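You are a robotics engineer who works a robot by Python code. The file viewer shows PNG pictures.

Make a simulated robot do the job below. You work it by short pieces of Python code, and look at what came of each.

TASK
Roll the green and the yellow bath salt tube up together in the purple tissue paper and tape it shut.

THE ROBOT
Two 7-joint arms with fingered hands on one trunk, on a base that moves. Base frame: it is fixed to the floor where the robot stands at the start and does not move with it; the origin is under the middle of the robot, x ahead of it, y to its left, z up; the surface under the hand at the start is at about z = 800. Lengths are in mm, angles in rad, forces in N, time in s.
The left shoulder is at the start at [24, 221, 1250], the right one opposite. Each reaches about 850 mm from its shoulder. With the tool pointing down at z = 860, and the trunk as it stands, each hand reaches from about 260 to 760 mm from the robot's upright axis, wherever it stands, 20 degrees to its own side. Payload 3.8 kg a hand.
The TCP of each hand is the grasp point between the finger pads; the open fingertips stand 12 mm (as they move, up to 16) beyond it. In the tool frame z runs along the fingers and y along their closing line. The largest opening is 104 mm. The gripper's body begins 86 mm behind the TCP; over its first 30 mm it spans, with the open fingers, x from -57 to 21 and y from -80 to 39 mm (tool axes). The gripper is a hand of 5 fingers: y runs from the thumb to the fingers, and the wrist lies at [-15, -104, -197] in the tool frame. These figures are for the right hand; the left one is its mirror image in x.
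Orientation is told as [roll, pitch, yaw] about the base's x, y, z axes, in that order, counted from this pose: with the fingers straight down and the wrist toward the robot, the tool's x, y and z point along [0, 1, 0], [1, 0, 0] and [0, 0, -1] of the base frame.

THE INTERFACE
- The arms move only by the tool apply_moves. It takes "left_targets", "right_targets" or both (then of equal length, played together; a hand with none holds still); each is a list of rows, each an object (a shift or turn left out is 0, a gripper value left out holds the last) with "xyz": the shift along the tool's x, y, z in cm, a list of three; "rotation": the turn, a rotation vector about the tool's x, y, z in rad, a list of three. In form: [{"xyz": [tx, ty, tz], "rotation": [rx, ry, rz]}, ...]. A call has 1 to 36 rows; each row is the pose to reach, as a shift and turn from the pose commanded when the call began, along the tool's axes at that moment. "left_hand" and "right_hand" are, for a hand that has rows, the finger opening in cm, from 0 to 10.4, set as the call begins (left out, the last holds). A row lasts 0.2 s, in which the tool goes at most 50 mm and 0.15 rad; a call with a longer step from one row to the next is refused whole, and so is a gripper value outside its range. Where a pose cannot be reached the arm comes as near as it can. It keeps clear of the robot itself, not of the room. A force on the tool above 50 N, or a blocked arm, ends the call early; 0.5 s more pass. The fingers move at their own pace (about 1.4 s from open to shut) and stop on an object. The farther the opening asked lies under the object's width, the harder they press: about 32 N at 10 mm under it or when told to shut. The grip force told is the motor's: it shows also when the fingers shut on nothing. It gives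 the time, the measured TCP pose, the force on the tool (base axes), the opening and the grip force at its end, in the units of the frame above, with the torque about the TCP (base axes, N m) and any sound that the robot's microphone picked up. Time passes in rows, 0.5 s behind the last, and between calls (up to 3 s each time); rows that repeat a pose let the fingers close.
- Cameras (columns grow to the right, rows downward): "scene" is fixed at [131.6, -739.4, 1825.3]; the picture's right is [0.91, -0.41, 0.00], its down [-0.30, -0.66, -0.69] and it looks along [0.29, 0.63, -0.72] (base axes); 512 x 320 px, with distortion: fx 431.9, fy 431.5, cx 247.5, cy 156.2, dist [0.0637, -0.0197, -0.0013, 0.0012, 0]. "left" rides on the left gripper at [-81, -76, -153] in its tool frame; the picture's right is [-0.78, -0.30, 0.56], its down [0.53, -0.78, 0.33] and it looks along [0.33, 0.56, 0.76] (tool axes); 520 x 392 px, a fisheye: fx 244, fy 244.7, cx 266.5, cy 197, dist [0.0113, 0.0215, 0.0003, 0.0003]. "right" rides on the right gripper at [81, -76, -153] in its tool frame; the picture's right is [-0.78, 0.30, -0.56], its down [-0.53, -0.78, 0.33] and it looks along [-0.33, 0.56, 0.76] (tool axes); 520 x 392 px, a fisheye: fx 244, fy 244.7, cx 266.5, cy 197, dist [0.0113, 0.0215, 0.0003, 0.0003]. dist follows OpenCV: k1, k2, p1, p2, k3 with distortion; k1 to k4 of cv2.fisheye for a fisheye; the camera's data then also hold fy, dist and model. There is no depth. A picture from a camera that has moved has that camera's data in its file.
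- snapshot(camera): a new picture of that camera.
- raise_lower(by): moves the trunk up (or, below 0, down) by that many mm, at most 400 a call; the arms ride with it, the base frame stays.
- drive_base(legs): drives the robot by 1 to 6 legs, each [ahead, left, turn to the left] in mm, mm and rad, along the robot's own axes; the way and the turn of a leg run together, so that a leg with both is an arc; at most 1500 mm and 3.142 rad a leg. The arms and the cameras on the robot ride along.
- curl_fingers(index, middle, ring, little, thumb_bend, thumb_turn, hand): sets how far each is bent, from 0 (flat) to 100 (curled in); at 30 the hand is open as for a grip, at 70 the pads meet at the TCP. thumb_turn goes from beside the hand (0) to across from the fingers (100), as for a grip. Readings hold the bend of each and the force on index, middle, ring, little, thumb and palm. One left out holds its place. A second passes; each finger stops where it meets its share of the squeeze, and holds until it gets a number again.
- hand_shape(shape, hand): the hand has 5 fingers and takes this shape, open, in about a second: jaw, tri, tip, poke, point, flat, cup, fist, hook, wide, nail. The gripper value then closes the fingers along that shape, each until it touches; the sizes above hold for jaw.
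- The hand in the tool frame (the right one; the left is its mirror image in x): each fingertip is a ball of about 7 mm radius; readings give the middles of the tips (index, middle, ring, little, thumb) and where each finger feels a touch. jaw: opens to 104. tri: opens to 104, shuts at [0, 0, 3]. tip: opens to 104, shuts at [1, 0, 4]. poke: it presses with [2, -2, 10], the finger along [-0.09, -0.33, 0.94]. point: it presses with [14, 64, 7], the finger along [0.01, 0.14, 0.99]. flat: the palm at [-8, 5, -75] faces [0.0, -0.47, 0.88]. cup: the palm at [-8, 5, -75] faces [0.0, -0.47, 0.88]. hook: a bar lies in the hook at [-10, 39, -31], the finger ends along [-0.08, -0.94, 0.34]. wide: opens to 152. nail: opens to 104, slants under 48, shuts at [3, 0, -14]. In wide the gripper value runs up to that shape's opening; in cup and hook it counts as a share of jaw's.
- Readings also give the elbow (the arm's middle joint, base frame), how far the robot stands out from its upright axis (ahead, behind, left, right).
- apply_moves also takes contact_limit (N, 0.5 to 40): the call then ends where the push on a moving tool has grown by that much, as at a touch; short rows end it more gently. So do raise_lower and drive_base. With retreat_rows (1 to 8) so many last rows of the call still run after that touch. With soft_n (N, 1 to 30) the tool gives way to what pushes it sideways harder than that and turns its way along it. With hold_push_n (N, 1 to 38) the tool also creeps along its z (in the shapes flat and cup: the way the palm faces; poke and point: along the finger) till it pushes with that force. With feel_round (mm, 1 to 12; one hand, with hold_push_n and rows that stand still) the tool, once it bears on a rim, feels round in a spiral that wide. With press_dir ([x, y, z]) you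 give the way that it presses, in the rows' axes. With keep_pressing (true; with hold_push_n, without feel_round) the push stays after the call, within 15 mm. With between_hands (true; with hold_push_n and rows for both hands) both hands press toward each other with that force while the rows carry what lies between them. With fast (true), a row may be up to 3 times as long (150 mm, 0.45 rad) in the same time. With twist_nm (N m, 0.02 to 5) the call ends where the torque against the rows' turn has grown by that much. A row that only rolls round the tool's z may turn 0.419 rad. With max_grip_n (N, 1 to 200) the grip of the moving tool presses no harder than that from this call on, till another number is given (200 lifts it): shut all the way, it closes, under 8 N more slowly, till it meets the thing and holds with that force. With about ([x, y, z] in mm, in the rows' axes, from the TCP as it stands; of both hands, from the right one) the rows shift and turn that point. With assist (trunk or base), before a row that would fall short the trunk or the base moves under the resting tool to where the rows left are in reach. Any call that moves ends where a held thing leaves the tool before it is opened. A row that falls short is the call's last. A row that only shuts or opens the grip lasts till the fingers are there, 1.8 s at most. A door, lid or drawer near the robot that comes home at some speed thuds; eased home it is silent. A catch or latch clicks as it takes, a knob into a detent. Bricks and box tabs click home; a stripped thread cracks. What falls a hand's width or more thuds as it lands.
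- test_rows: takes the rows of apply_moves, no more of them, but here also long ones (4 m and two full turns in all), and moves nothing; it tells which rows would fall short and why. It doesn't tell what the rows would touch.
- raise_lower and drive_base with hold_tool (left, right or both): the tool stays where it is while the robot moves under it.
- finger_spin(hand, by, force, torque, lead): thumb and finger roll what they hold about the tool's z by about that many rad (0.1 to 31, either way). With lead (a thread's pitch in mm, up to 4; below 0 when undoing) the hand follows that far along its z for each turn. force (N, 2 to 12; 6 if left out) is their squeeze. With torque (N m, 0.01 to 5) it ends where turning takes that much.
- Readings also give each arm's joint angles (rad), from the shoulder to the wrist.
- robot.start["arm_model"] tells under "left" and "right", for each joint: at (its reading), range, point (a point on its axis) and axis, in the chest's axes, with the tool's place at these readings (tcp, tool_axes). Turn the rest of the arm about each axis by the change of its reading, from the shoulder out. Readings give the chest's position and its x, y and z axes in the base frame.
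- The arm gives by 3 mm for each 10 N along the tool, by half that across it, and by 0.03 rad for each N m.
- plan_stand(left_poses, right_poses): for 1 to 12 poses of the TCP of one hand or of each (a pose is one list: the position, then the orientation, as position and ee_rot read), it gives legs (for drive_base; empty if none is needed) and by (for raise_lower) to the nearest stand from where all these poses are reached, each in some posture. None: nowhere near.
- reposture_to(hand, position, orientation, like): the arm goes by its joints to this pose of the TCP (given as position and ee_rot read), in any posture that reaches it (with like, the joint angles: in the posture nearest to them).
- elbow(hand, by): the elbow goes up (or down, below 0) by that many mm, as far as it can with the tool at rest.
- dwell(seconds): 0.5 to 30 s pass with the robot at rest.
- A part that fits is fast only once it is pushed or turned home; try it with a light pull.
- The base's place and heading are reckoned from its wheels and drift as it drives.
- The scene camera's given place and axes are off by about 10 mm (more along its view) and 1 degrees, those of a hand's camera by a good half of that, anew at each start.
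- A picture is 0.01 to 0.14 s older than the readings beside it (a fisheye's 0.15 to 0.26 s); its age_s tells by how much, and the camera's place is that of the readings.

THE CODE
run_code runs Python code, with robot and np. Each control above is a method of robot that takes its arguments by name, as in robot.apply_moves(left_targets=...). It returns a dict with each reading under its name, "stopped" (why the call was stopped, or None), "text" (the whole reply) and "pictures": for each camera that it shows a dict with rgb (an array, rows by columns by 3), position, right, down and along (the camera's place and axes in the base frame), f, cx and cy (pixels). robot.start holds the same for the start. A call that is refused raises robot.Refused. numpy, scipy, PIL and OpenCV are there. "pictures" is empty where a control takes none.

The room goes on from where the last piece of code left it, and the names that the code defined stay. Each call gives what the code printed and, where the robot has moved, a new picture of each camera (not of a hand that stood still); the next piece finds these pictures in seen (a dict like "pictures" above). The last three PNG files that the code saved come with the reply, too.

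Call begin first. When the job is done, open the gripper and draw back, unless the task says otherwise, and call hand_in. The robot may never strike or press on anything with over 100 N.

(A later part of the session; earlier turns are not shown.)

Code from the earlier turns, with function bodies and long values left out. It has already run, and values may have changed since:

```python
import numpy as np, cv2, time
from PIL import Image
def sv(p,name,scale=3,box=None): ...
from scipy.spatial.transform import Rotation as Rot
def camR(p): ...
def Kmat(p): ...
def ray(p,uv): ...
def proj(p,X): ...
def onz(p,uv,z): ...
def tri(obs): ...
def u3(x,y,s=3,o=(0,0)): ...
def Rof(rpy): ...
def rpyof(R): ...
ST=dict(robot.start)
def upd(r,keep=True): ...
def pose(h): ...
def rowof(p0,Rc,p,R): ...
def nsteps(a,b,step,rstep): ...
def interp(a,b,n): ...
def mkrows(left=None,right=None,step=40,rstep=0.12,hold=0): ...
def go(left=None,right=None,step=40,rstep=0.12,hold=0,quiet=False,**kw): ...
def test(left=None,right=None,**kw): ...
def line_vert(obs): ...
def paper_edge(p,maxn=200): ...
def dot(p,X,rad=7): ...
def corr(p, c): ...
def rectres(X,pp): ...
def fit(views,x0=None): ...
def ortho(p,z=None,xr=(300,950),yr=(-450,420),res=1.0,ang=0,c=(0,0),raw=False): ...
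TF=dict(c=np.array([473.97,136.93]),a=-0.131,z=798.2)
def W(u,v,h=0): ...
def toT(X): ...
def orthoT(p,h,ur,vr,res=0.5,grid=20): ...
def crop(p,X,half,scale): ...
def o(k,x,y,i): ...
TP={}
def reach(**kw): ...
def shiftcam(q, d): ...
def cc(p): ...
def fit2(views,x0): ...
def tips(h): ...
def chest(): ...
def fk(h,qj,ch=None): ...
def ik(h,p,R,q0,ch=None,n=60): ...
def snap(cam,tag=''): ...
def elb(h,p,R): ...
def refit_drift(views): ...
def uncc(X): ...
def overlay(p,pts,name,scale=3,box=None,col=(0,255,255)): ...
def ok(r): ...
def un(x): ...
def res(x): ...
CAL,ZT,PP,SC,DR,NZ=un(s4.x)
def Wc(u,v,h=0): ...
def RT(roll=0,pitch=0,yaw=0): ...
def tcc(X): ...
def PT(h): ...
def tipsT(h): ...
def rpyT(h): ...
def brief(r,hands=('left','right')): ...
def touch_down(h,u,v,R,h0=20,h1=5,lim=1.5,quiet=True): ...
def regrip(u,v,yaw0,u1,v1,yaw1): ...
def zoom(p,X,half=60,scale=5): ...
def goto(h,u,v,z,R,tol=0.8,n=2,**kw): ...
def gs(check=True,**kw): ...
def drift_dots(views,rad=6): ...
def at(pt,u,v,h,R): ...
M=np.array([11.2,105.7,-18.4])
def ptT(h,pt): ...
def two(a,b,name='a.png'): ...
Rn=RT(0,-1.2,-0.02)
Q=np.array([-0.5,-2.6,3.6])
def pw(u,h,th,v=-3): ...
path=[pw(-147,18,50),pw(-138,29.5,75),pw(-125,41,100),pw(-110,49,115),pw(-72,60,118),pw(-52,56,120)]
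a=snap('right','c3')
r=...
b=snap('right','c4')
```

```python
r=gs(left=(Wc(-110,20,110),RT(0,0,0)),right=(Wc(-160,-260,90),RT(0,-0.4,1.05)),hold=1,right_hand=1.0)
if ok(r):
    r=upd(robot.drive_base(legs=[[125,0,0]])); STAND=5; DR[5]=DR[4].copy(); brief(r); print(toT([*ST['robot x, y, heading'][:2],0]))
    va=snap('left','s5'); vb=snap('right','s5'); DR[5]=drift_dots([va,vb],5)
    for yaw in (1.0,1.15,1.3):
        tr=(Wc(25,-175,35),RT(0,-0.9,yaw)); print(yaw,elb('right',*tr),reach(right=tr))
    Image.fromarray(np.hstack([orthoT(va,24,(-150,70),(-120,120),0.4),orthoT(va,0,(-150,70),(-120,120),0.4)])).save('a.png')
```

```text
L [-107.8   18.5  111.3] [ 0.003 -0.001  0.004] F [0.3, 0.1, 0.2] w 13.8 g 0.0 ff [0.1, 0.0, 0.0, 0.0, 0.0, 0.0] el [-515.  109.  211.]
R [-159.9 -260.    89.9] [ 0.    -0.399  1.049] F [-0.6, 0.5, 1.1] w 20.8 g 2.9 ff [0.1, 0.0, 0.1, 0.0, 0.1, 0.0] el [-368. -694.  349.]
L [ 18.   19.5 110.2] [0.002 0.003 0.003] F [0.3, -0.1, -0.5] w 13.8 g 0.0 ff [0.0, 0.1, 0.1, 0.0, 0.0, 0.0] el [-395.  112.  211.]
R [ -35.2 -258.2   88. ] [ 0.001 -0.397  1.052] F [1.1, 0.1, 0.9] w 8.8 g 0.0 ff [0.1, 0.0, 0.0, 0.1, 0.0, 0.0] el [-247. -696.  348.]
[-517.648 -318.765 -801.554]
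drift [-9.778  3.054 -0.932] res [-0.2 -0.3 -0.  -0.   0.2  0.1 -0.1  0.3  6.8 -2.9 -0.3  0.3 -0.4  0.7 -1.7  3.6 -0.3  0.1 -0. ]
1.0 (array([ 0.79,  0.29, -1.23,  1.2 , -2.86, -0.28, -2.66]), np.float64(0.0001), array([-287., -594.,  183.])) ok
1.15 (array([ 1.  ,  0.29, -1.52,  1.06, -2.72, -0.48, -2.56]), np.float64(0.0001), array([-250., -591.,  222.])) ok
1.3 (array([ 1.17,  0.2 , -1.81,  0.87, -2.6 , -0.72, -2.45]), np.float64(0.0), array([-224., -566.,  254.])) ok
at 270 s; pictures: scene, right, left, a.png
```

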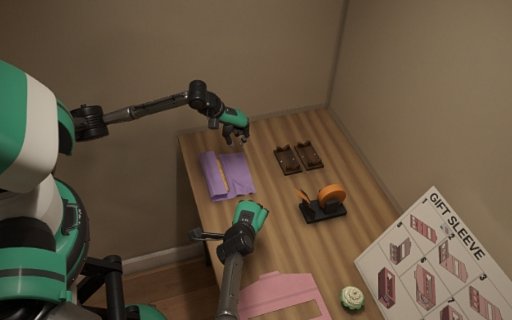

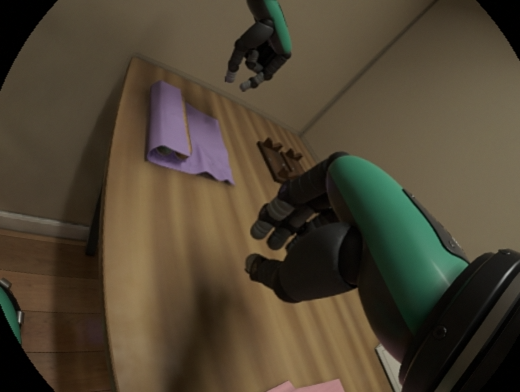

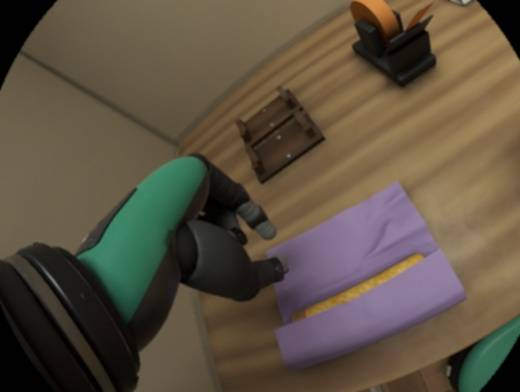

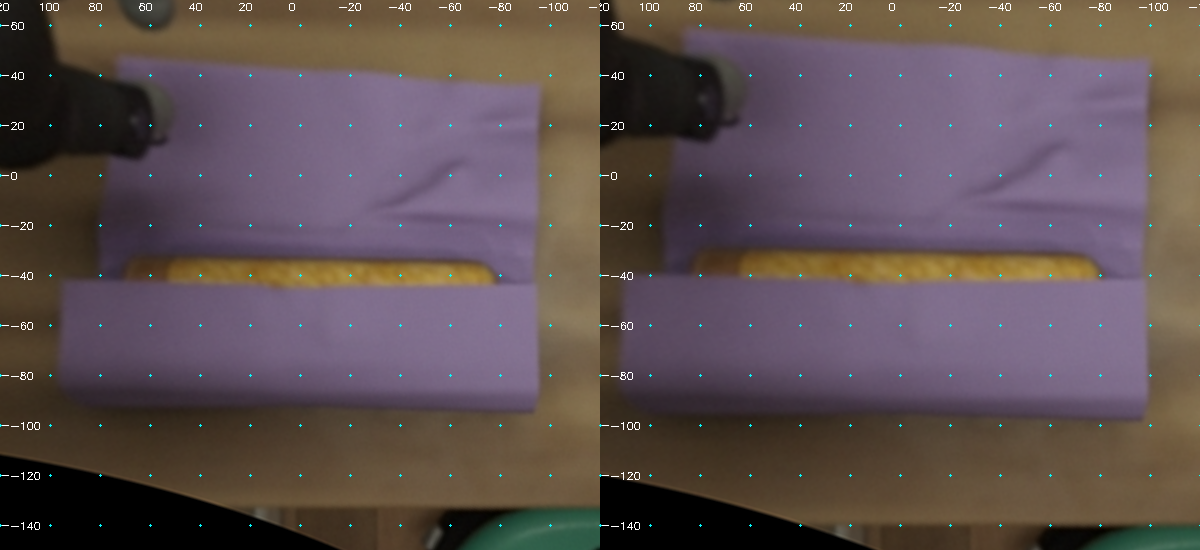

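```python
TR=(Wc(25,-165,38),RT(0,-0.9,1.3))
r=gs(right=[(Wc(0,-200,70),RT(0,-0.7,1.2)),TR],step=20,hold=2)
def section(p,v,ur=(-130,70),hr=(-15,75),res=0.25,grid=10):
    us=np.arange(ur[0],ur[1],res); hs=np.arange(hr[1],hr[0],-res)
    Hh,U=np.meshgrid(hs,us,indexing='ij'); a=TF['a']
    X=np.stack([TF['c'][0]+np.cos(a)*U-np.sin(a)*v,TF['c'][1]+np.sin(a)*U+np.cos(a)*v,TF['z']+Hh],-1).reshape(-1,3)
    uv=proj(cc(p),X).reshape(*U.shape,2).astype(np.float32)
    im=cv2.remap(p['rgb'],uv[...,0],uv[...,1],cv2.INTER_CUBIC)
    im=np.clip(255*(im/255.)**0.8,0,255).astype(np.uint8)
    for u in range(int(np.ceil(ur[0]/grid))*grid,int(ur[1]),grid):
        x=int((u-ur[0])/res)
        if u%20==0: cv2.putText(im,str(u),(x-12,im.shape[0]-4),0,0.35,(255,255,255),1)
        for h in range(0,int(hr[1]),grid): cv2.circle(im,(x,int((hr[1]-h)/res)),1,(0,255,255) if h else (255,255,0),-1)
    return im
b=snap('right','x0'); print(tcc(cc(b)['position']))
Image.fromarray(section(b,-97)).save('a.png')
```

```text
R [  21.7 -166.2   38.6] [-0.002 -0.903  1.301] F [0.03, -0.25, -0.28] w 8.9 g 0.1 ff [0.0, 0.1, 0.1, 0.0, 0.0, 0.1] el [-234. -560.  257.]
[-106.866 -299.872   76.018]
at 272 s; pictures: scene, right, a.png
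```

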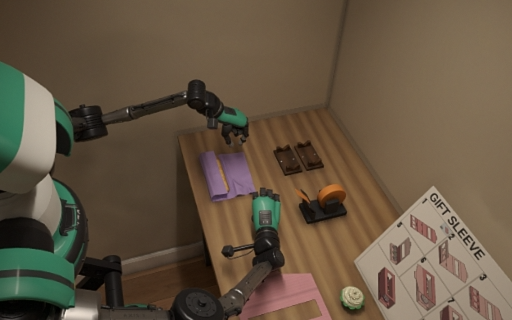

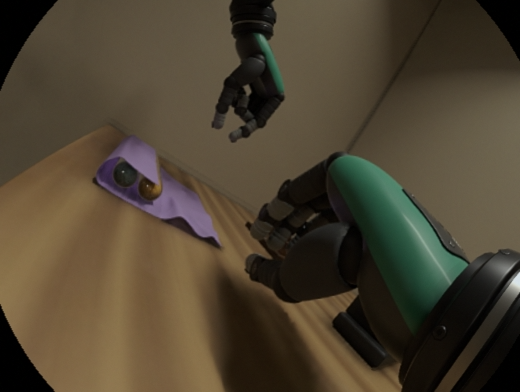

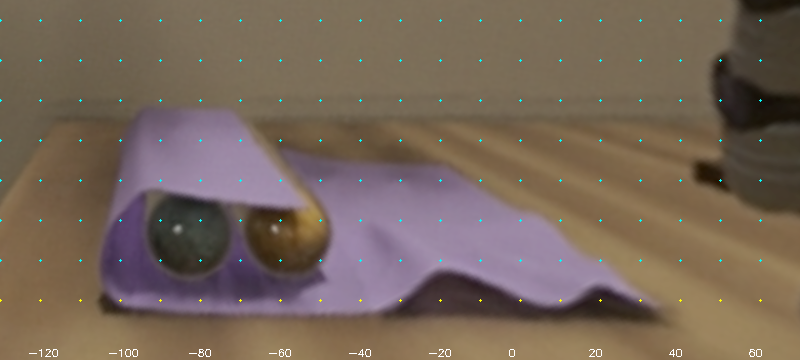

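```python
def marks():
    P=[W(-141,v,0) for v in range(-300,226,15)]+[W(u,225,0) for u in range(-141,440,20)]+list(SC)
    for k in('rootL','rootR','tipL','tipR'): P.append(TP[k][0]+[0,0,2])
    return P
b2=snap('right','x0'); l2=snap('left','x0'); s2_=snap('scene','x0')
print(b['position'],b2['position'],b['age_s'])
Image.fromarray(np.hstack([overlay(b2,marks(),None,2,(0,60,330,330)),overlay(l2,marks(),None,2,(190,0,520,392))[:540]])).save('a.png')
Image.fromarray(overlay(l2,marks(),None,2,(190,200,520,392))).save('b.png')
```

```text
[ 344.3 -155.3  873.2] [ 344.3 -155.3  873.2] 0.232
at 272 s; pictures: a.png, b.png
```

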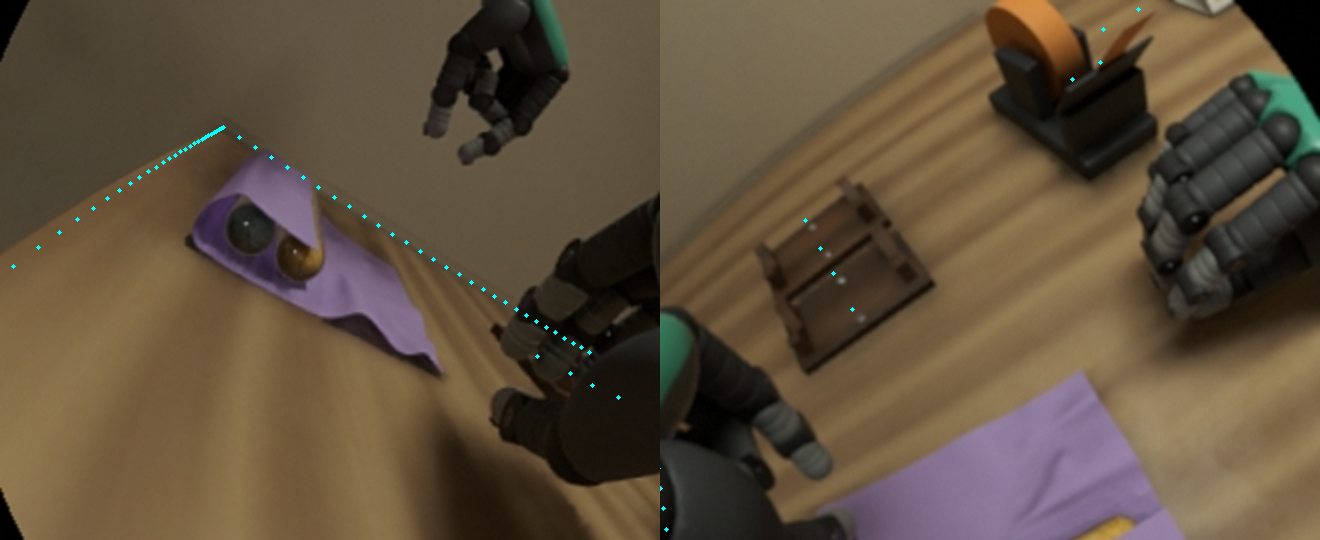

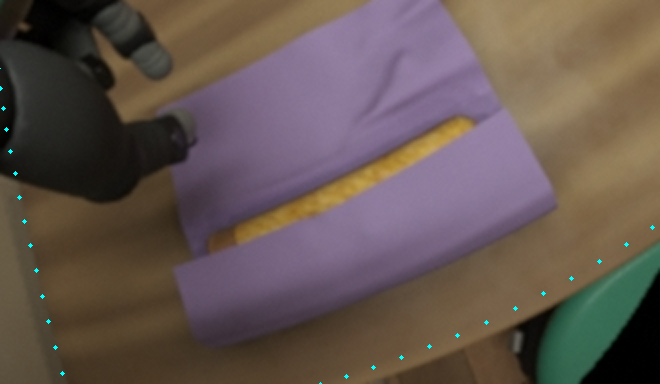

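```python
DR[5]=DR[4].copy(); DR[5]=drift_dots([l2],5); DR[5]=drift_dots([l2],3)
two(section(b2,-97),orthoT(l2,24,(-130,60),(-120,120),0.5))
print(PT('left'),PT('right'))
```

```text
drift [ 2.672  3.884 -0.431] res [ 0.2 -0.1  0.1  0.2 -0.2  0.2 -0.3 -0.5  0.3  0.1  0.1]
drift [2.738 3.79  0.034] res [ 0.2 -0.1  0.1  0.2 -0.2  0.2 -0.3 -0.5  0.  -0.   0.1]
[ 20.9  22.4 111.9] [  34.  -163.7   38.6]
at 272 s; pictures: a.png
```

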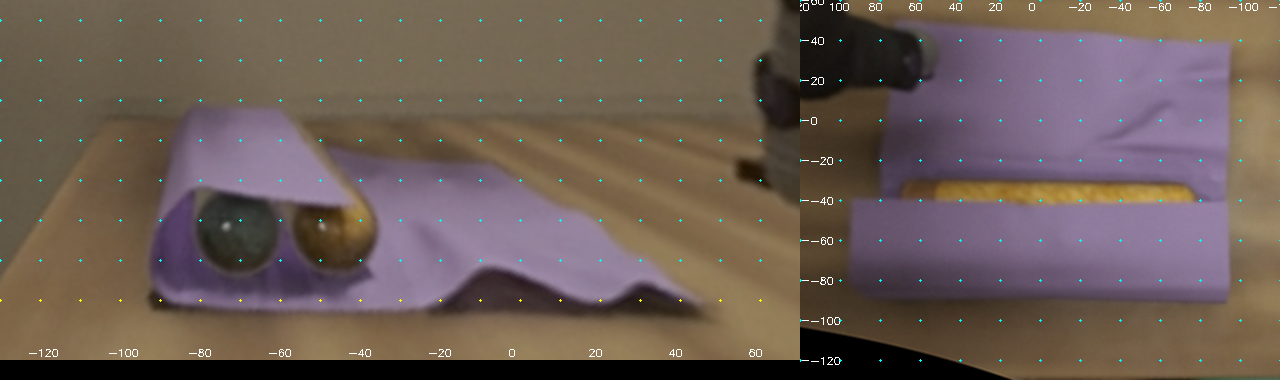

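```python
r=upd(robot.hand_shape(shape='jaw',hand='left')); 
TH=np.array([0.4,-59.3,2.2]); Rj=RT(0,-0.1,-0.022)
r=gs(left=[at(TH,-106,-7,60,Rj),at(TH,-106,-7,13,Rj)],step=15,hold=2,left_hand=10.4); print(tipsT('left'))
ims=[]
def xs(v=-97,ur=(-125,75),hr=(-15,65),res=0.3):
    p=snap('right','x'); im=section(p,v,ur,hr,res); ims.append(im); return p
def show(name='a.png',cols=2):
    L_=list(ims)
    while len(L_)%cols: L_.append(np.zeros_like(L_[0]))
    Image.fromarray(np.vstack([np.hstack(L_[i:i+cols]) for i in range(0,len(L_),cols)])).save(name); ims.clear()
xs()
for u in (-95,-86,-78):
    r=go(left=at(TH,u,-7,13,Rj),step=2,hold=1); xs()
show(); print(tipsT('left'))
```

```text
L [-47.4  -8.3  19. ] [ 0.002 -0.103 -0.019] F [-0.11, 0.26, -0.05] w 101.9 g 0.0 ff [0.0, 0.1, 0.0, 0.0, 0.1, 0.0] el [-483.  111.  185.]
[[  11.3  -15.1   22.4]
 [  12.2    1.4   21.1]
 [  13.    18.5   25. ]
 [   7.9   32.9   43.1]
 [-105.8   -8.2   10.5]]
L [-36.9  -9.   22.7] [-0.002 -0.098 -0.025] F [-0.9, 0.4, 0.3] w 101.9 g 0.1 ff [0.1, 0.0, 0.0, 0.0, 0.0, 0.0] el [-471.  111.  183.]
L [-27.7 -10.3  21.6] [-0.002 -0.096 -0.025] F [0.3, 0.4, 0.5] w 101.9 g 0.0 ff [0.0, 0.0, 0.0, 0.0, 0.0, 0.0] el [-465.  107.  178.]
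L [-17.9  -6.6  21. ] [ 0.002 -0.103 -0.021] F [0.2, 0.6, 0.3] w 101.9 g 0.1 ff [0.0, 0.0, 0.0, 0.0, 0.0, 0.1] el [-460.  105.  180.]
[[ 40.7 -13.5  24.4]
 [ 41.7   3.   23.1]
 [ 42.5  20.1  27. ]
 [ 37.5  34.5  45.1]
 [-76.4  -6.3  12.5]]
at 280 s; pictures: scene, left, a.png
```

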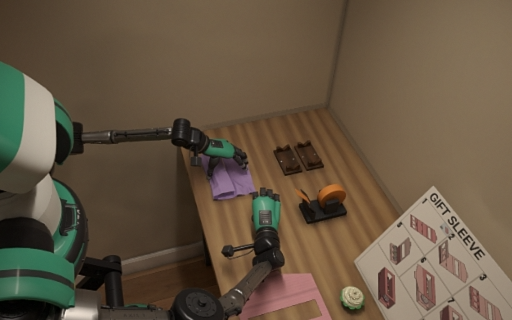

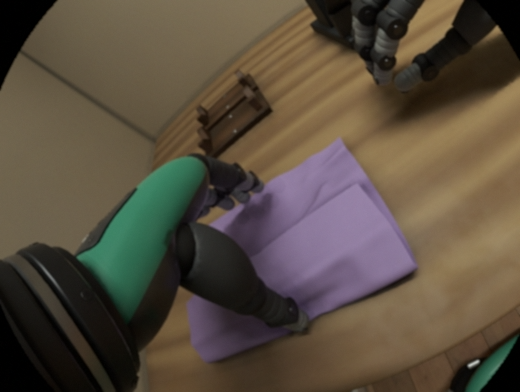

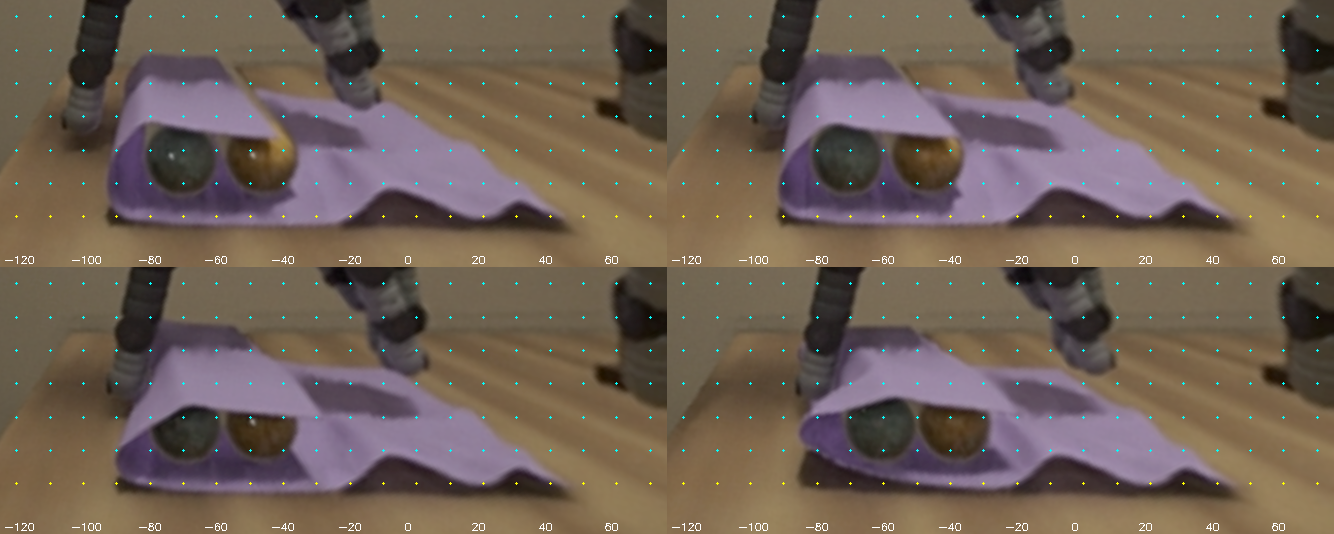

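```python
r=go(left=at(TH,-100,-7,14,Rj),step=3,hold=1); xs()
r=go(left=[at(TH,-102,-7,60,Rj),(Wc(0,25,100),RT())],step=15,hold=2,left_hand=6); xs()
l2=snap('left','top')
a=np.vstack(ims); ims.clear(); two(a,orthoT(l2,24,(-130,80),(-120,120),0.4))
```

```text
L [-41.3  -9.6  21. ] [ 0.001 -0.102 -0.02 ] F [-0.5, -0.1, -0.2] w 101.9 g 0.1 ff [0.0, 0.1, 0.1, 0.1, 0.0, 0.0] el [-475.  112.  181.]
L [ -1.4  25.1 102. ] [-0.004  0.001  0.   ] F [0.18, 0.3, -0.35] w 60.9 g 0.0 ff [0.0, 0.0, 0.0, 0.0, 0.0, 0.1] el [-413.  126.  212.]
at 285 s; pictures: scene, left, a.png
```

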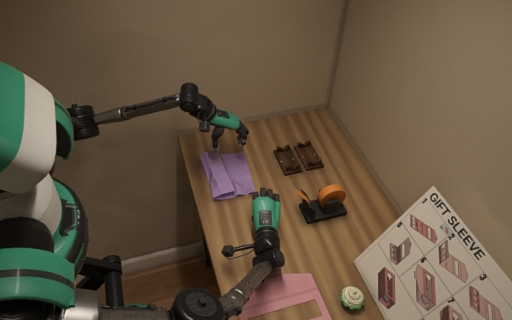

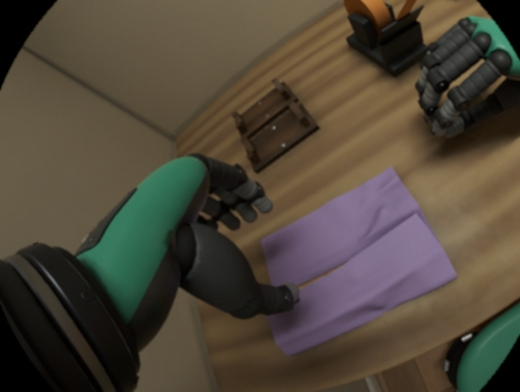

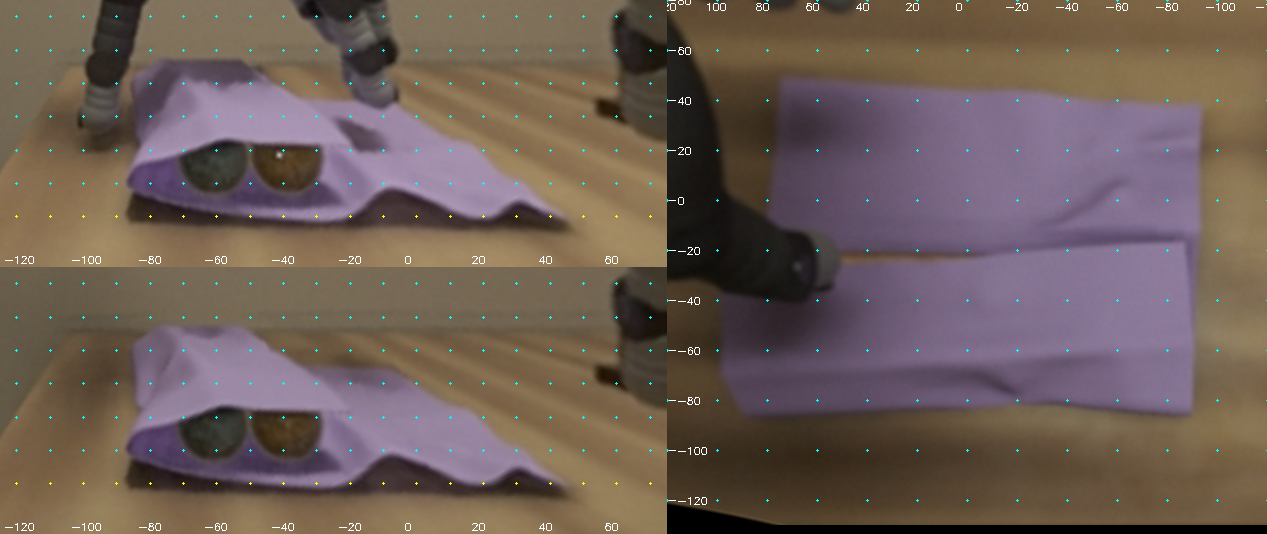

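```python
Rf1=RT(0,-0.43,0.0)
r=gs(left=(Wc(-90,-8,40),Rf1),step=20,hold=1)
r=upd(robot.hand_shape(shape='flat',hand='left')); r=upd(robot.dwell(seconds=1.5))
r=upd(robot.curl_fingers(hand='left',little=0)); print(ST['left_shape'],ST['left_bend'],ST['left_fingertips'])
r=gs(left=at(M,-10,0,42,Rf1),step=10,hold=1); print(tipsT('left')); xs()
r=go(left=at(M,-10,0,22,Rf1),step=1.2,contact_limit=2); print(tipsT('left')); xs()
show()
```

```text
L [-90.2  -8.8  37.7] [-0.001 -0.428  0.001] F [0.0, 0.1, 0.0] w 60.9 g 0.0 ff [0.1, 0.0, 0.1, 0.1, 0.0, 0.1] el [-586.   75.  180.]
fingers [0.0, 1.0, 0.0, 3.0, 32.0, 0.0] [[-11.1, 95.8, -25.4], [10.5, 104.6, -18.8], [32.5, 97.9, -24.1], [53.2, 72.7, -32.8], [-42.4, 56.0, -46.8]]
L [-96.4 -12.2 -18.3] [ 0.01  -0.429 -0.013] F [-0.1, 0.2, 0.8] w 39.6 g 0.0 ff [0.1, 0.0, 0.0, 0.0, 0.0, 0.1] el [-596.   55.  168.]
[[-19.9 -24.5  44.6]
 [ -7.5  -3.4  43. ]
 [-17.1  19.1  44.7]
 [-43.5  40.   42.3]
 [-65.3 -55.4  47.2]]
STOPPED: stopped in row 16 (left hand): the force on the tool changed by as much as was asked; the commanded pose now lies on the row's line, as far along as t
L [-97.4  -8.8 -34.8] [-0.003 -0.437  0.001] F [-0.2, 0.5, 0.5] w 39.8 g 0.1 ff [0.1, 0.0, 0.0, 0.0, 0.1, 0.0] el [-595.   46.  163.]
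[[-20.8 -19.2  29.9]
 [ -9.    1.5  27.1]
 [-18.9  23.9  28.4]
 [-44.   47.1  29.7]
 [-66.4 -51.   31.5]]
at 295 s; pictures: scene, left, a.png
```

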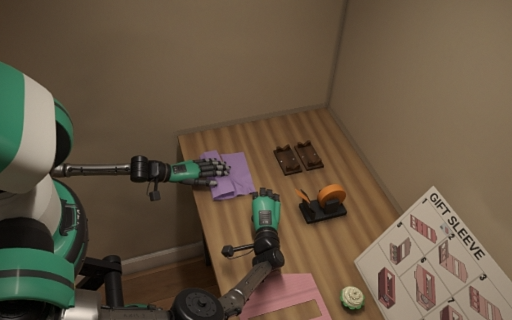

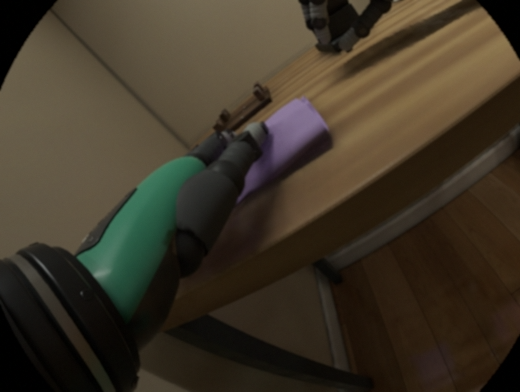

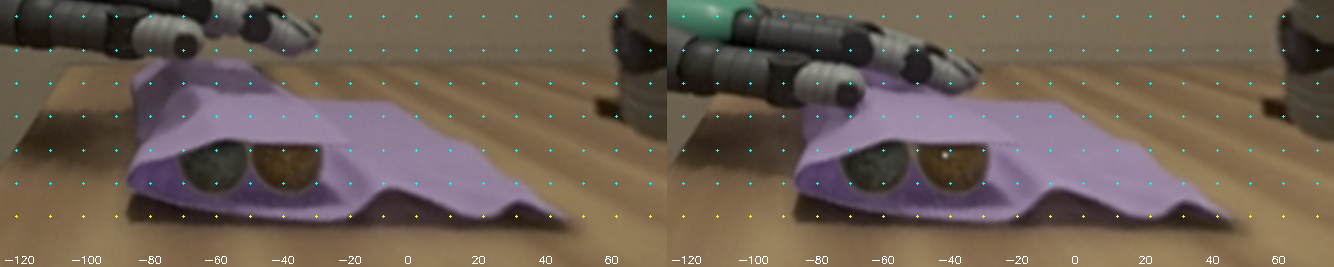

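```python
def rot_about(h,c,dR,shift=(0,0,0)):
    p,R=pose(h); C=Wc(*c); d=Wc(*(np.array(c)+shift))-C
    return (C+d+dR@(p-C),dR@R)
def Rv(a): return Rot.from_rotvec((W(0,1)-W(0,0))*a).as_matrix()
def Ru(a): return Rot.from_rotvec((W(1,0)-W(0,0))*a).as_matrix()
def Rz(a): return Rot.from_rotvec([0,0,a]).as_matrix()
def down(h): return [float(a) for a in pose(h)[1].T@[0,0,-1]]
r=go(left=rot_about('left',(-33,0,24.5),Rv(0.09),(0,0,1)),rstep=0.03,hold=1,quiet=True)
r=go(left=pose('left'),hold=6,hold_push_n=3,press_dir=down('left')); print(tipsT('left')); xs()
for k in range(2):
    r=go(left=rot_about('left',(-33+12*k,0,24.5),Rz(-0.035),(12,0,-1.3)),step=1.5,hold=1,hold_push_n=3,press_dir=down('left')); print(tipsT('left')[1]); xs()
l2=snap('left','x'); ims.append(cv2.resize(zoom(l2,W(-50,-50,15),50,6)[150:417],(667,267)))
show()
```

```text
L [-103.7  -11.   -28.9] [-0.004 -0.35   0.004] F [0.15, -0.17, 1.93] w 39.9 g 0.1 ff [0.1, 0.0, 0.1, 0.0, 0.1, 0.0] el [-591.   61.  172.]
[[-20.9 -21.7  29.7]
 [-10.4  -0.4  25.1]
 [-19.4  21.2  28.7]
 [-45.9  43.6  32.3]
 [-67.  -53.   34.5]]
L [-91.8  -8.3 -30.5] [-0.005 -0.346 -0.032] F [0.3, -0.2, 2.8] w 39.8 g 0.0 ff [0.0, 0.0, 0.1, 0.0, 0.1, 0.0] el [-576.   71.  173.]
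[ 2.1 -1.1 23.1]
L [-80.5  -5.2 -32.5] [-0.005 -0.348 -0.068] F [0.3, -1.2, 3.4] w 40.1 g 0.1 ff [0.1, 0.1, 0.1, 0.0, 0.1, 0.1] el [-562.   87.  181.]
[13.5 -1.4 21.3]
at 302 s; pictures: scene, left, a.png
```

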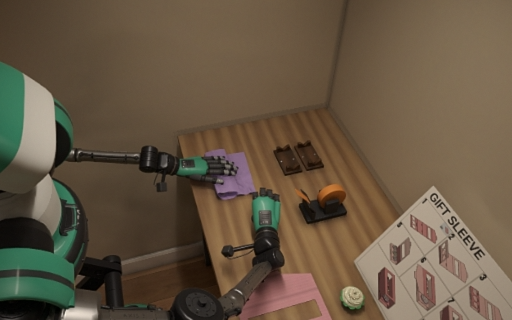

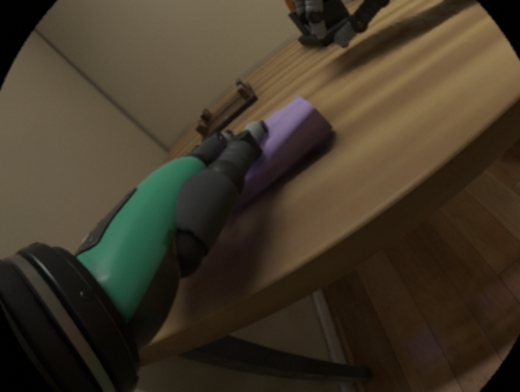

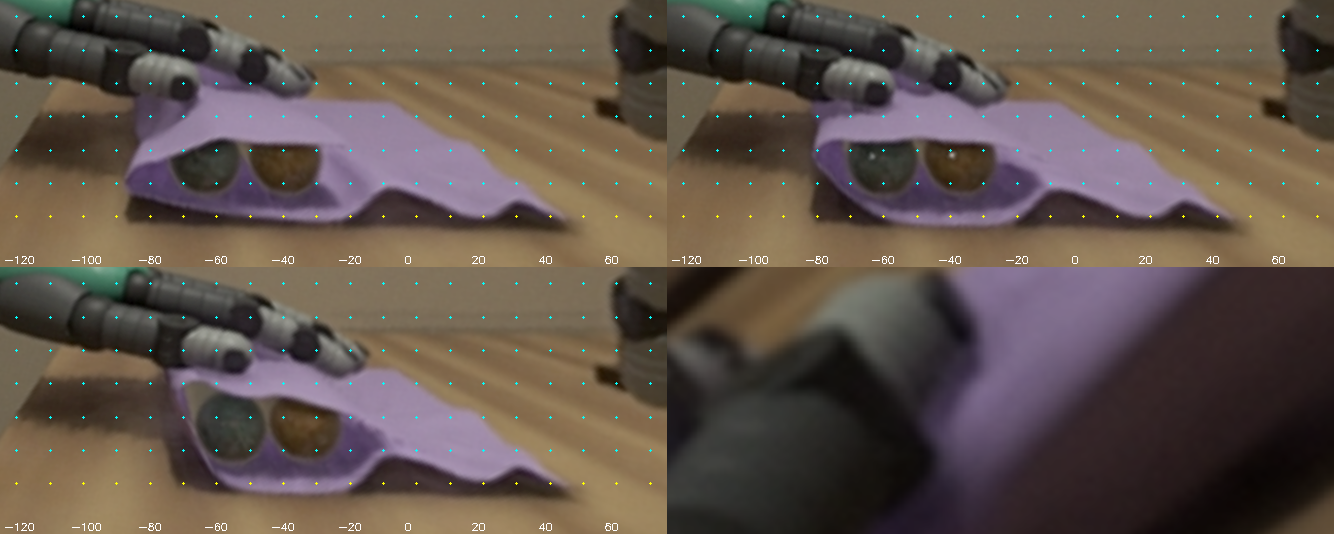

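```python
p0,Rc=pose('left')
r=go(left=[(p0+[0,0,25],Rc),(Wc(-40,10,40),RT(0,-0.3,0)),(Wc(40,25,90),RT(0,0.15,0))],step=15,hold=2); xs()
l2=snap('left','top')
a=np.vstack(ims); ims.clear(); two(a,orthoT(l2,20,(-110,80),(-120,120),0.35))
```

```text
STOPPED: stopped in row 3 (left hand): the held thing left the tool; the commanded pose is now the measured one
L [-81.1  -4.9 -17.7] [-0.004 -0.344 -0.066] F [-0.3, 0.0, 0.6] w 40.1 g 0.0 ff [0.1, 0.0, 0.0, 0.0, 0.1, 0.0] el [-562.   95.  184.]
at 303 s; pictures: scene, left, a.png
```

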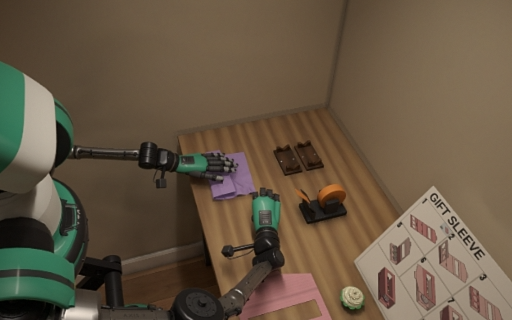

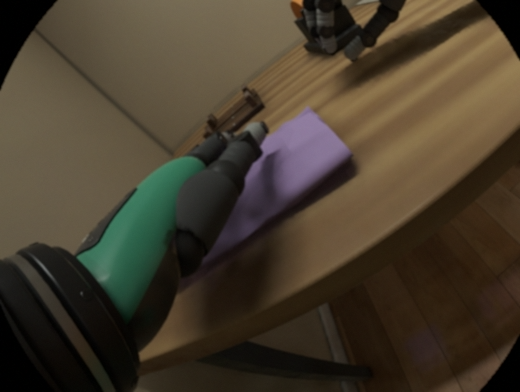

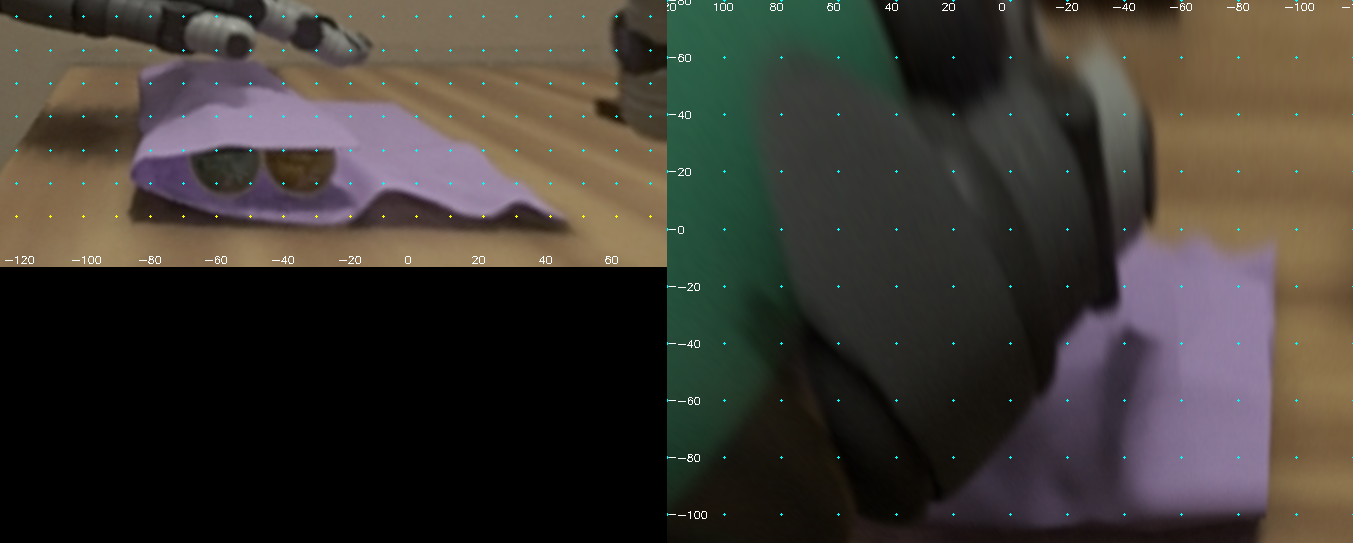

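```python
p0,Rc=pose('left')
r=go(left=[(p0+[0,0,30],Rc),(Wc(-30,10,80),RT(0,-0.1,0))],step=15,hold=1)
r=upd(robot.hand_shape(shape='jaw',hand='left'))
r=gs(left=(Wc(35,25,90),RT(0,0.2,0)),hold=3,left_hand=6.0); xs()
l2=snap('left','top'); print(ST['left_fingertips'])
a=np.vstack(ims); ims.clear(); two(a,orthoT(l2,22,(-110,80),(-120,120),0.35))
```

```text
L [-30.7   9.1  80.3] [-0.002 -0.098  0.   ] F [-1.0, 0.7, 0.1] w 40.1 g 0.0 ff [0.1, 0.0, 0.1, 0.0, 0.0, 0.0] el [-461.  133.  211.]
L [37.4 25.3 89.1] [-0.002  0.201 -0.003] F [0.34, 0.01, -0.4] w 59.7 g 0.0 ff [0.0, 0.0, 0.0, 0.0, 0.1, 0.0] el [-341.  103.  222.]
[[-5.0, 36.7, 4.2], [10.9, 36.7, 5.1], [26.7, 37.5, -0.1], [42.8, 39.8, -12.1], [1.2, -36.2, 2.2]]
at 309 s; pictures: scene, left, a.png
```

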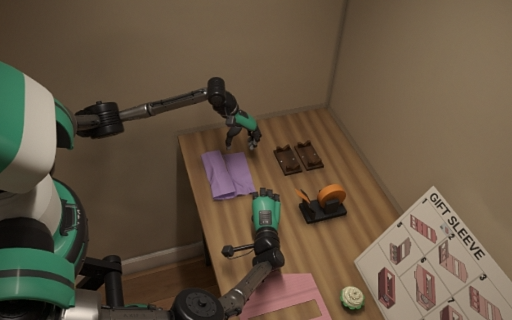

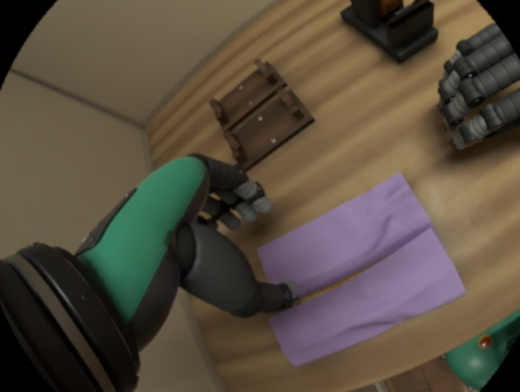

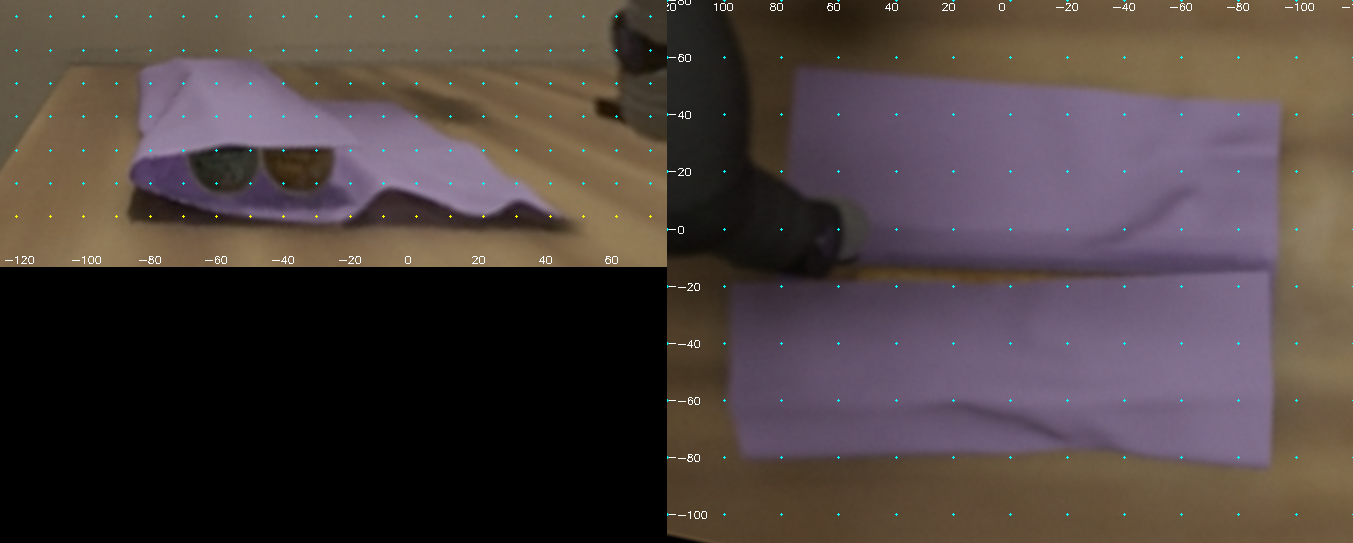

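```python
FI=np.array([3,36.7,4.6]); Rb=RT(0,0.6,-0.025)
wp=[at(FI,5,-3,45,Rb),at(FI,2,-3,11.5,Rb)]
print(elb('left',*wp[1]))
r=gs(left=wp,step=12,hold=2); print(tipsT('left')); xs()
if ok(r):
    for u in (-12,-22):
        r=go(left=at(FI,u,-3,11.5,Rb),step=1.5,hold=1); xs()
    print(tipsT('left'))
    r=go(left=at(FI,0,-3,12,Rb),step=3,hold=1); xs()
show()
```

```text
(array([ 0.72,  0.65, -0.48,  1.4 ,  0.79, -1.71,  0.24]), np.float64(0.0), array([-323.,   71.,  218.]))
L [-27.4  -5.1  36.1] [ 0.001  0.593 -0.025] F [0.12, -0.07, -0.27] w 59.7 g 0.1 ff [0.0, 0.1, 0.0, 0.0, 0.0, 0.0] el [-323.   76.  217.]
[[  0.6 -10.8  12.1]
 [  0.5   5.1  11.4]
 [  4.4  20.8  15.3]
 [ 13.3  36.6  24.7]
 [-58.6  -3.2  54.6]]
L [-39.3  -5.1  36.1] [ 0.002  0.603 -0.023] F [-0.5, -0.6, 0.2] w 59.7 g 0.0 ff [0.0, 0.0, 0.0, 0.0, 0.1, 0.0] el [-333.   81.  215.]
L [-49.5  -3.9  36.5] [ 0.002  0.603 -0.023] F [-1.1, 0.4, -0.3] w 59.7 g 0.1 ff [0.1, 0.1, 0.0, 0.1, 0.0, 0.2] el [-342.   86.  210.]
[[-21.7  -9.5  12.3]
 [-21.9   6.4  11.6]
 [-17.9  22.1  15.4]
 [ -8.9  37.9  24.7]
 [-80.5  -2.   55.3]]
L [-27.5  -6.9  37.5] [-0.002  0.598 -0.026] F [0.4, 0.2, 0.2] w 59.7 g 0.1 ff [0.0, 0.0, 0.0, 0.0, 0.0, 0.0] el [-324.   76.  217.]
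at 317 s; pictures: scene, left, a.png
```

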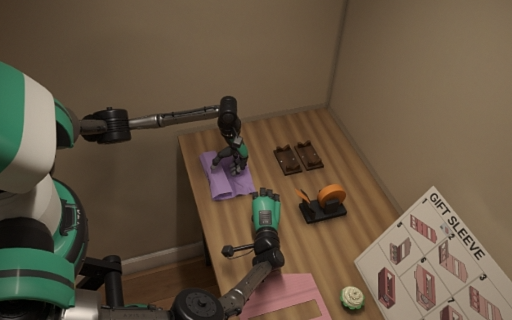

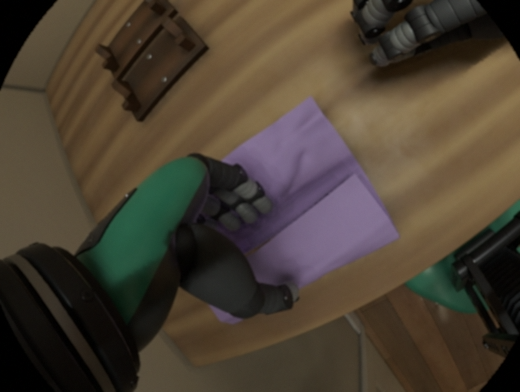

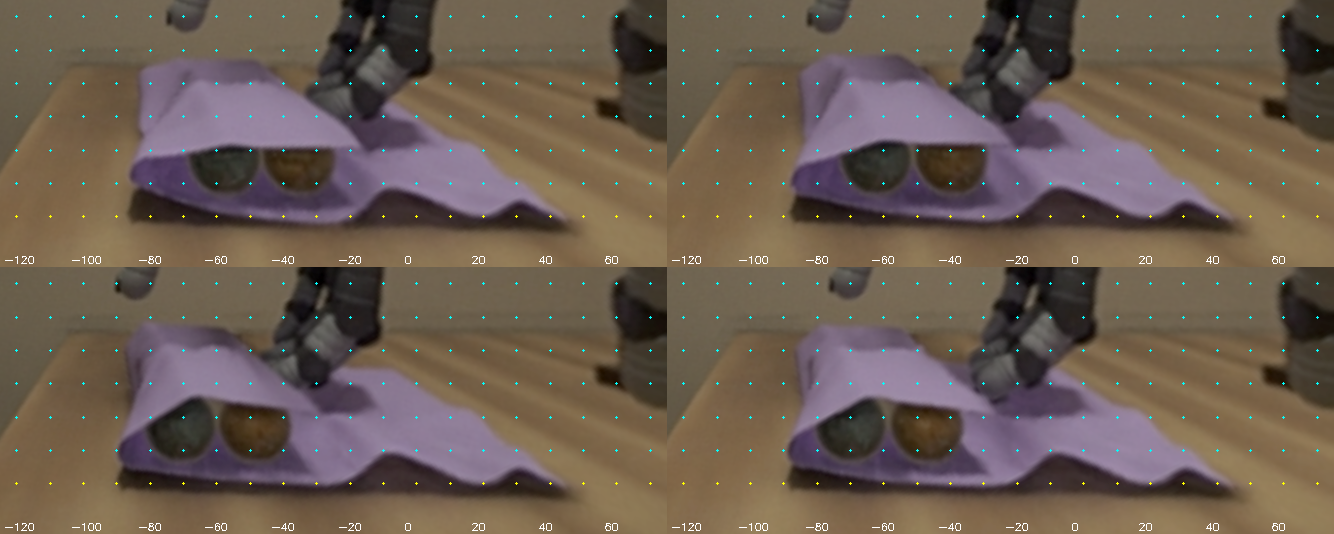

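```python
Rf2=RT(0,-0.52,-0.025)
r=gs(left=[at(FI,5,-3,60,Rb),(Wc(-60,-8,70),RT(0,-0.2,-0.02))],step=20,hold=1)
r=upd(robot.hand_shape(shape='flat',hand='left')); r=upd(robot.dwell(seconds=1.5))
r=upd(robot.curl_fingers(hand='left',little=0))
r=gs(left=at(M,-20,0,48,Rf2),step=20,hold=1)
r=go(left=at(M,-20,0,24,Rf2),step=1.5,contact_limit=2); print(tipsT('left'))
r=go(left=pose('left'),hold=5,hold_push_n=3,press_dir=down('left')); xs()
def roll(d,F=3,yaw=0,step=2,quiet=False):
    p0,Rc=pose('left'); m=ptT('left',M); dd=Wc(d,-0.025*d)-Wc(0,0)
    r=go(left=(p0+dd,Rc),step=step,hold=1,hold_push_n=F,press_dir=down('left'),quiet=True)
    if not quiet: print('M',ptT('left',M),rpyT('left'),ST['left_contact_force'],r['stopped'])
    return r
for k in range(3):
    r=roll(14); xs()
    if r['stopped']: break
show()
```

```text
L [-60.2  -7.4  69.9] [ 0.003 -0.205 -0.018] F [-0.1, -0.3, -0.1] w 59.7 g 0.1 ff [0.0, 0.0, 0.0, 0.0, 0.0, 0.0] el [-506.  136.  213.]
L [-102.2  -10.9  -22.2] [-0.002 -0.519 -0.032] F [-1.1, -0.2, 0.2] w 37.2 g 0.1 ff [0.0, 0.1, 0.0, 0.1, 0.1, 0.1] el [-609.   51.  174.]
STOPPED: stopped in row 15 (left hand): the force on the tool changed by as much as was asked; the commanded pose now lies on the row's line, as far along as t
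L [-103.8   -8.1  -38.4] [ 0.    -0.522 -0.02 ] F [0.8, -1.2, 0.5] w 37.2 g 0.1 ff [0.0, 0.0, 0.1, 0.1, 0.1, 0.0] el [-604.   42.  170.]
[[-32.7 -21.6  31.5]
 [-21.8   1.6  30.4]
 [-29.9  23.   31.2]
 [-56.1  44.4  30. ]
 [-78.4 -45.7  30.8]]
L [-102.1   -8.4  -40.9] [-0.001 -0.526 -0.022] F [0.18, 0.17, 2.2] w 37.2 g 0.0 ff [0.1, 0.0, 0.0, 0.0, 0.1, 0.0] el [-610.   40.  165.]
M [-7.2  0.6 29.6] [-0.002 -0.526 -0.02 ] [-1.4, 0.6, 3.5] None
M [ 5.9  0.9 31. ] [-0.002 -0.529 -0.015] [1.0, -0.4, 1.4] stopped in row 9 (left hand): the held thing left the tool; the commanded pose is now the measured one
at 336 s; pictures: scene, left, a.png
```

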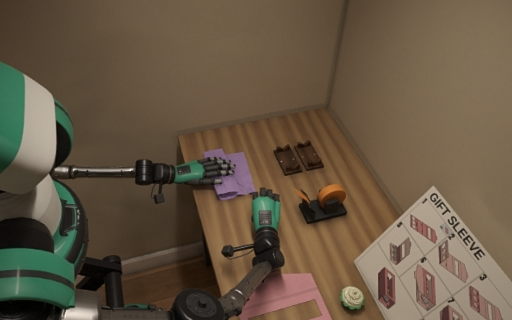

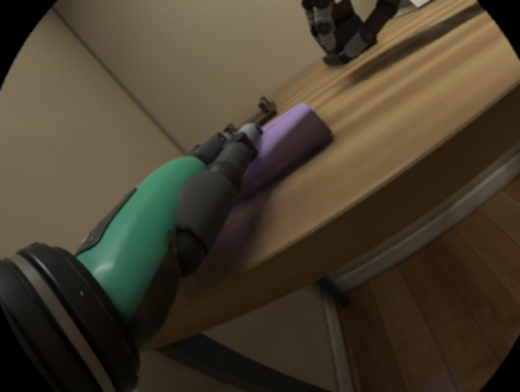

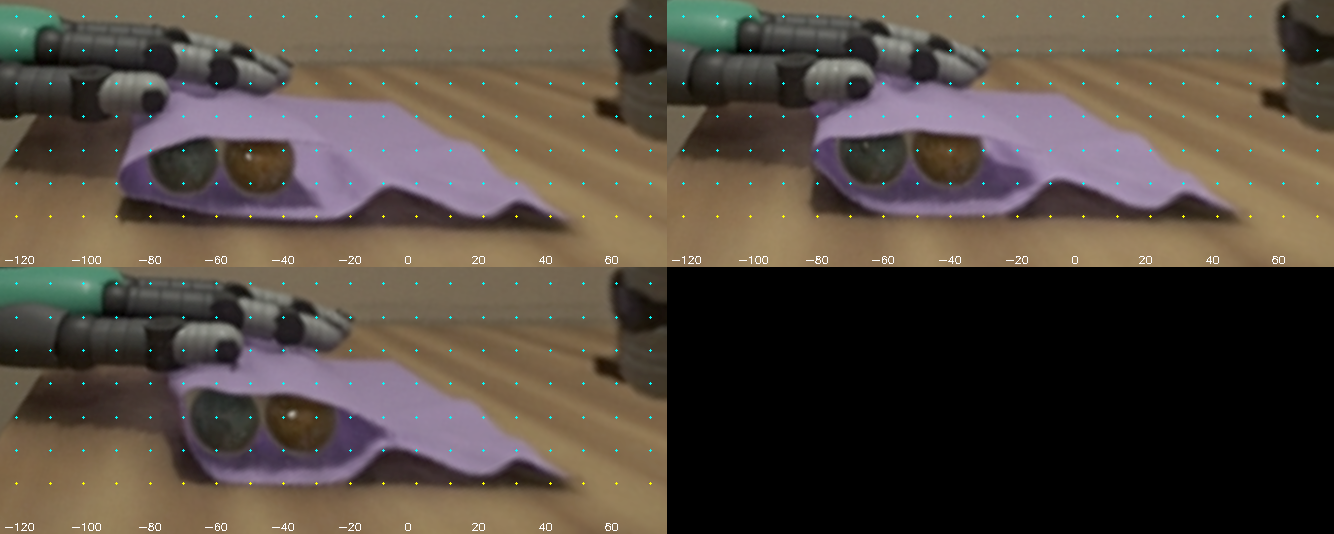

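```python
for k in range(4):
    r=roll(9); xs()
    if r['stopped'] and 'held thing' not in r['stopped']: break
show()
sv(snap('scene','x'),'b.png',6,(185,140,275,210))
```

```text
M [14.5 -0.5 31.8] [-0.004 -0.529 -0.017] [0.2, 0.7, 2.3] None
M [23.8 -1.1 31. ] [-0.003 -0.527 -0.018] [-0.4, 0.4, 3.4] None
M [32.2 -1.6 30.7] [-0.005 -0.527 -0.018] [-0.9, -0.7, 3.5] None
M [41.5 -0.4 31.8] [-0.005 -0.527 -0.018] [-0.2, 0.6, 2.9] None
at 342 s; pictures: scene, left, a.png, b.png
```

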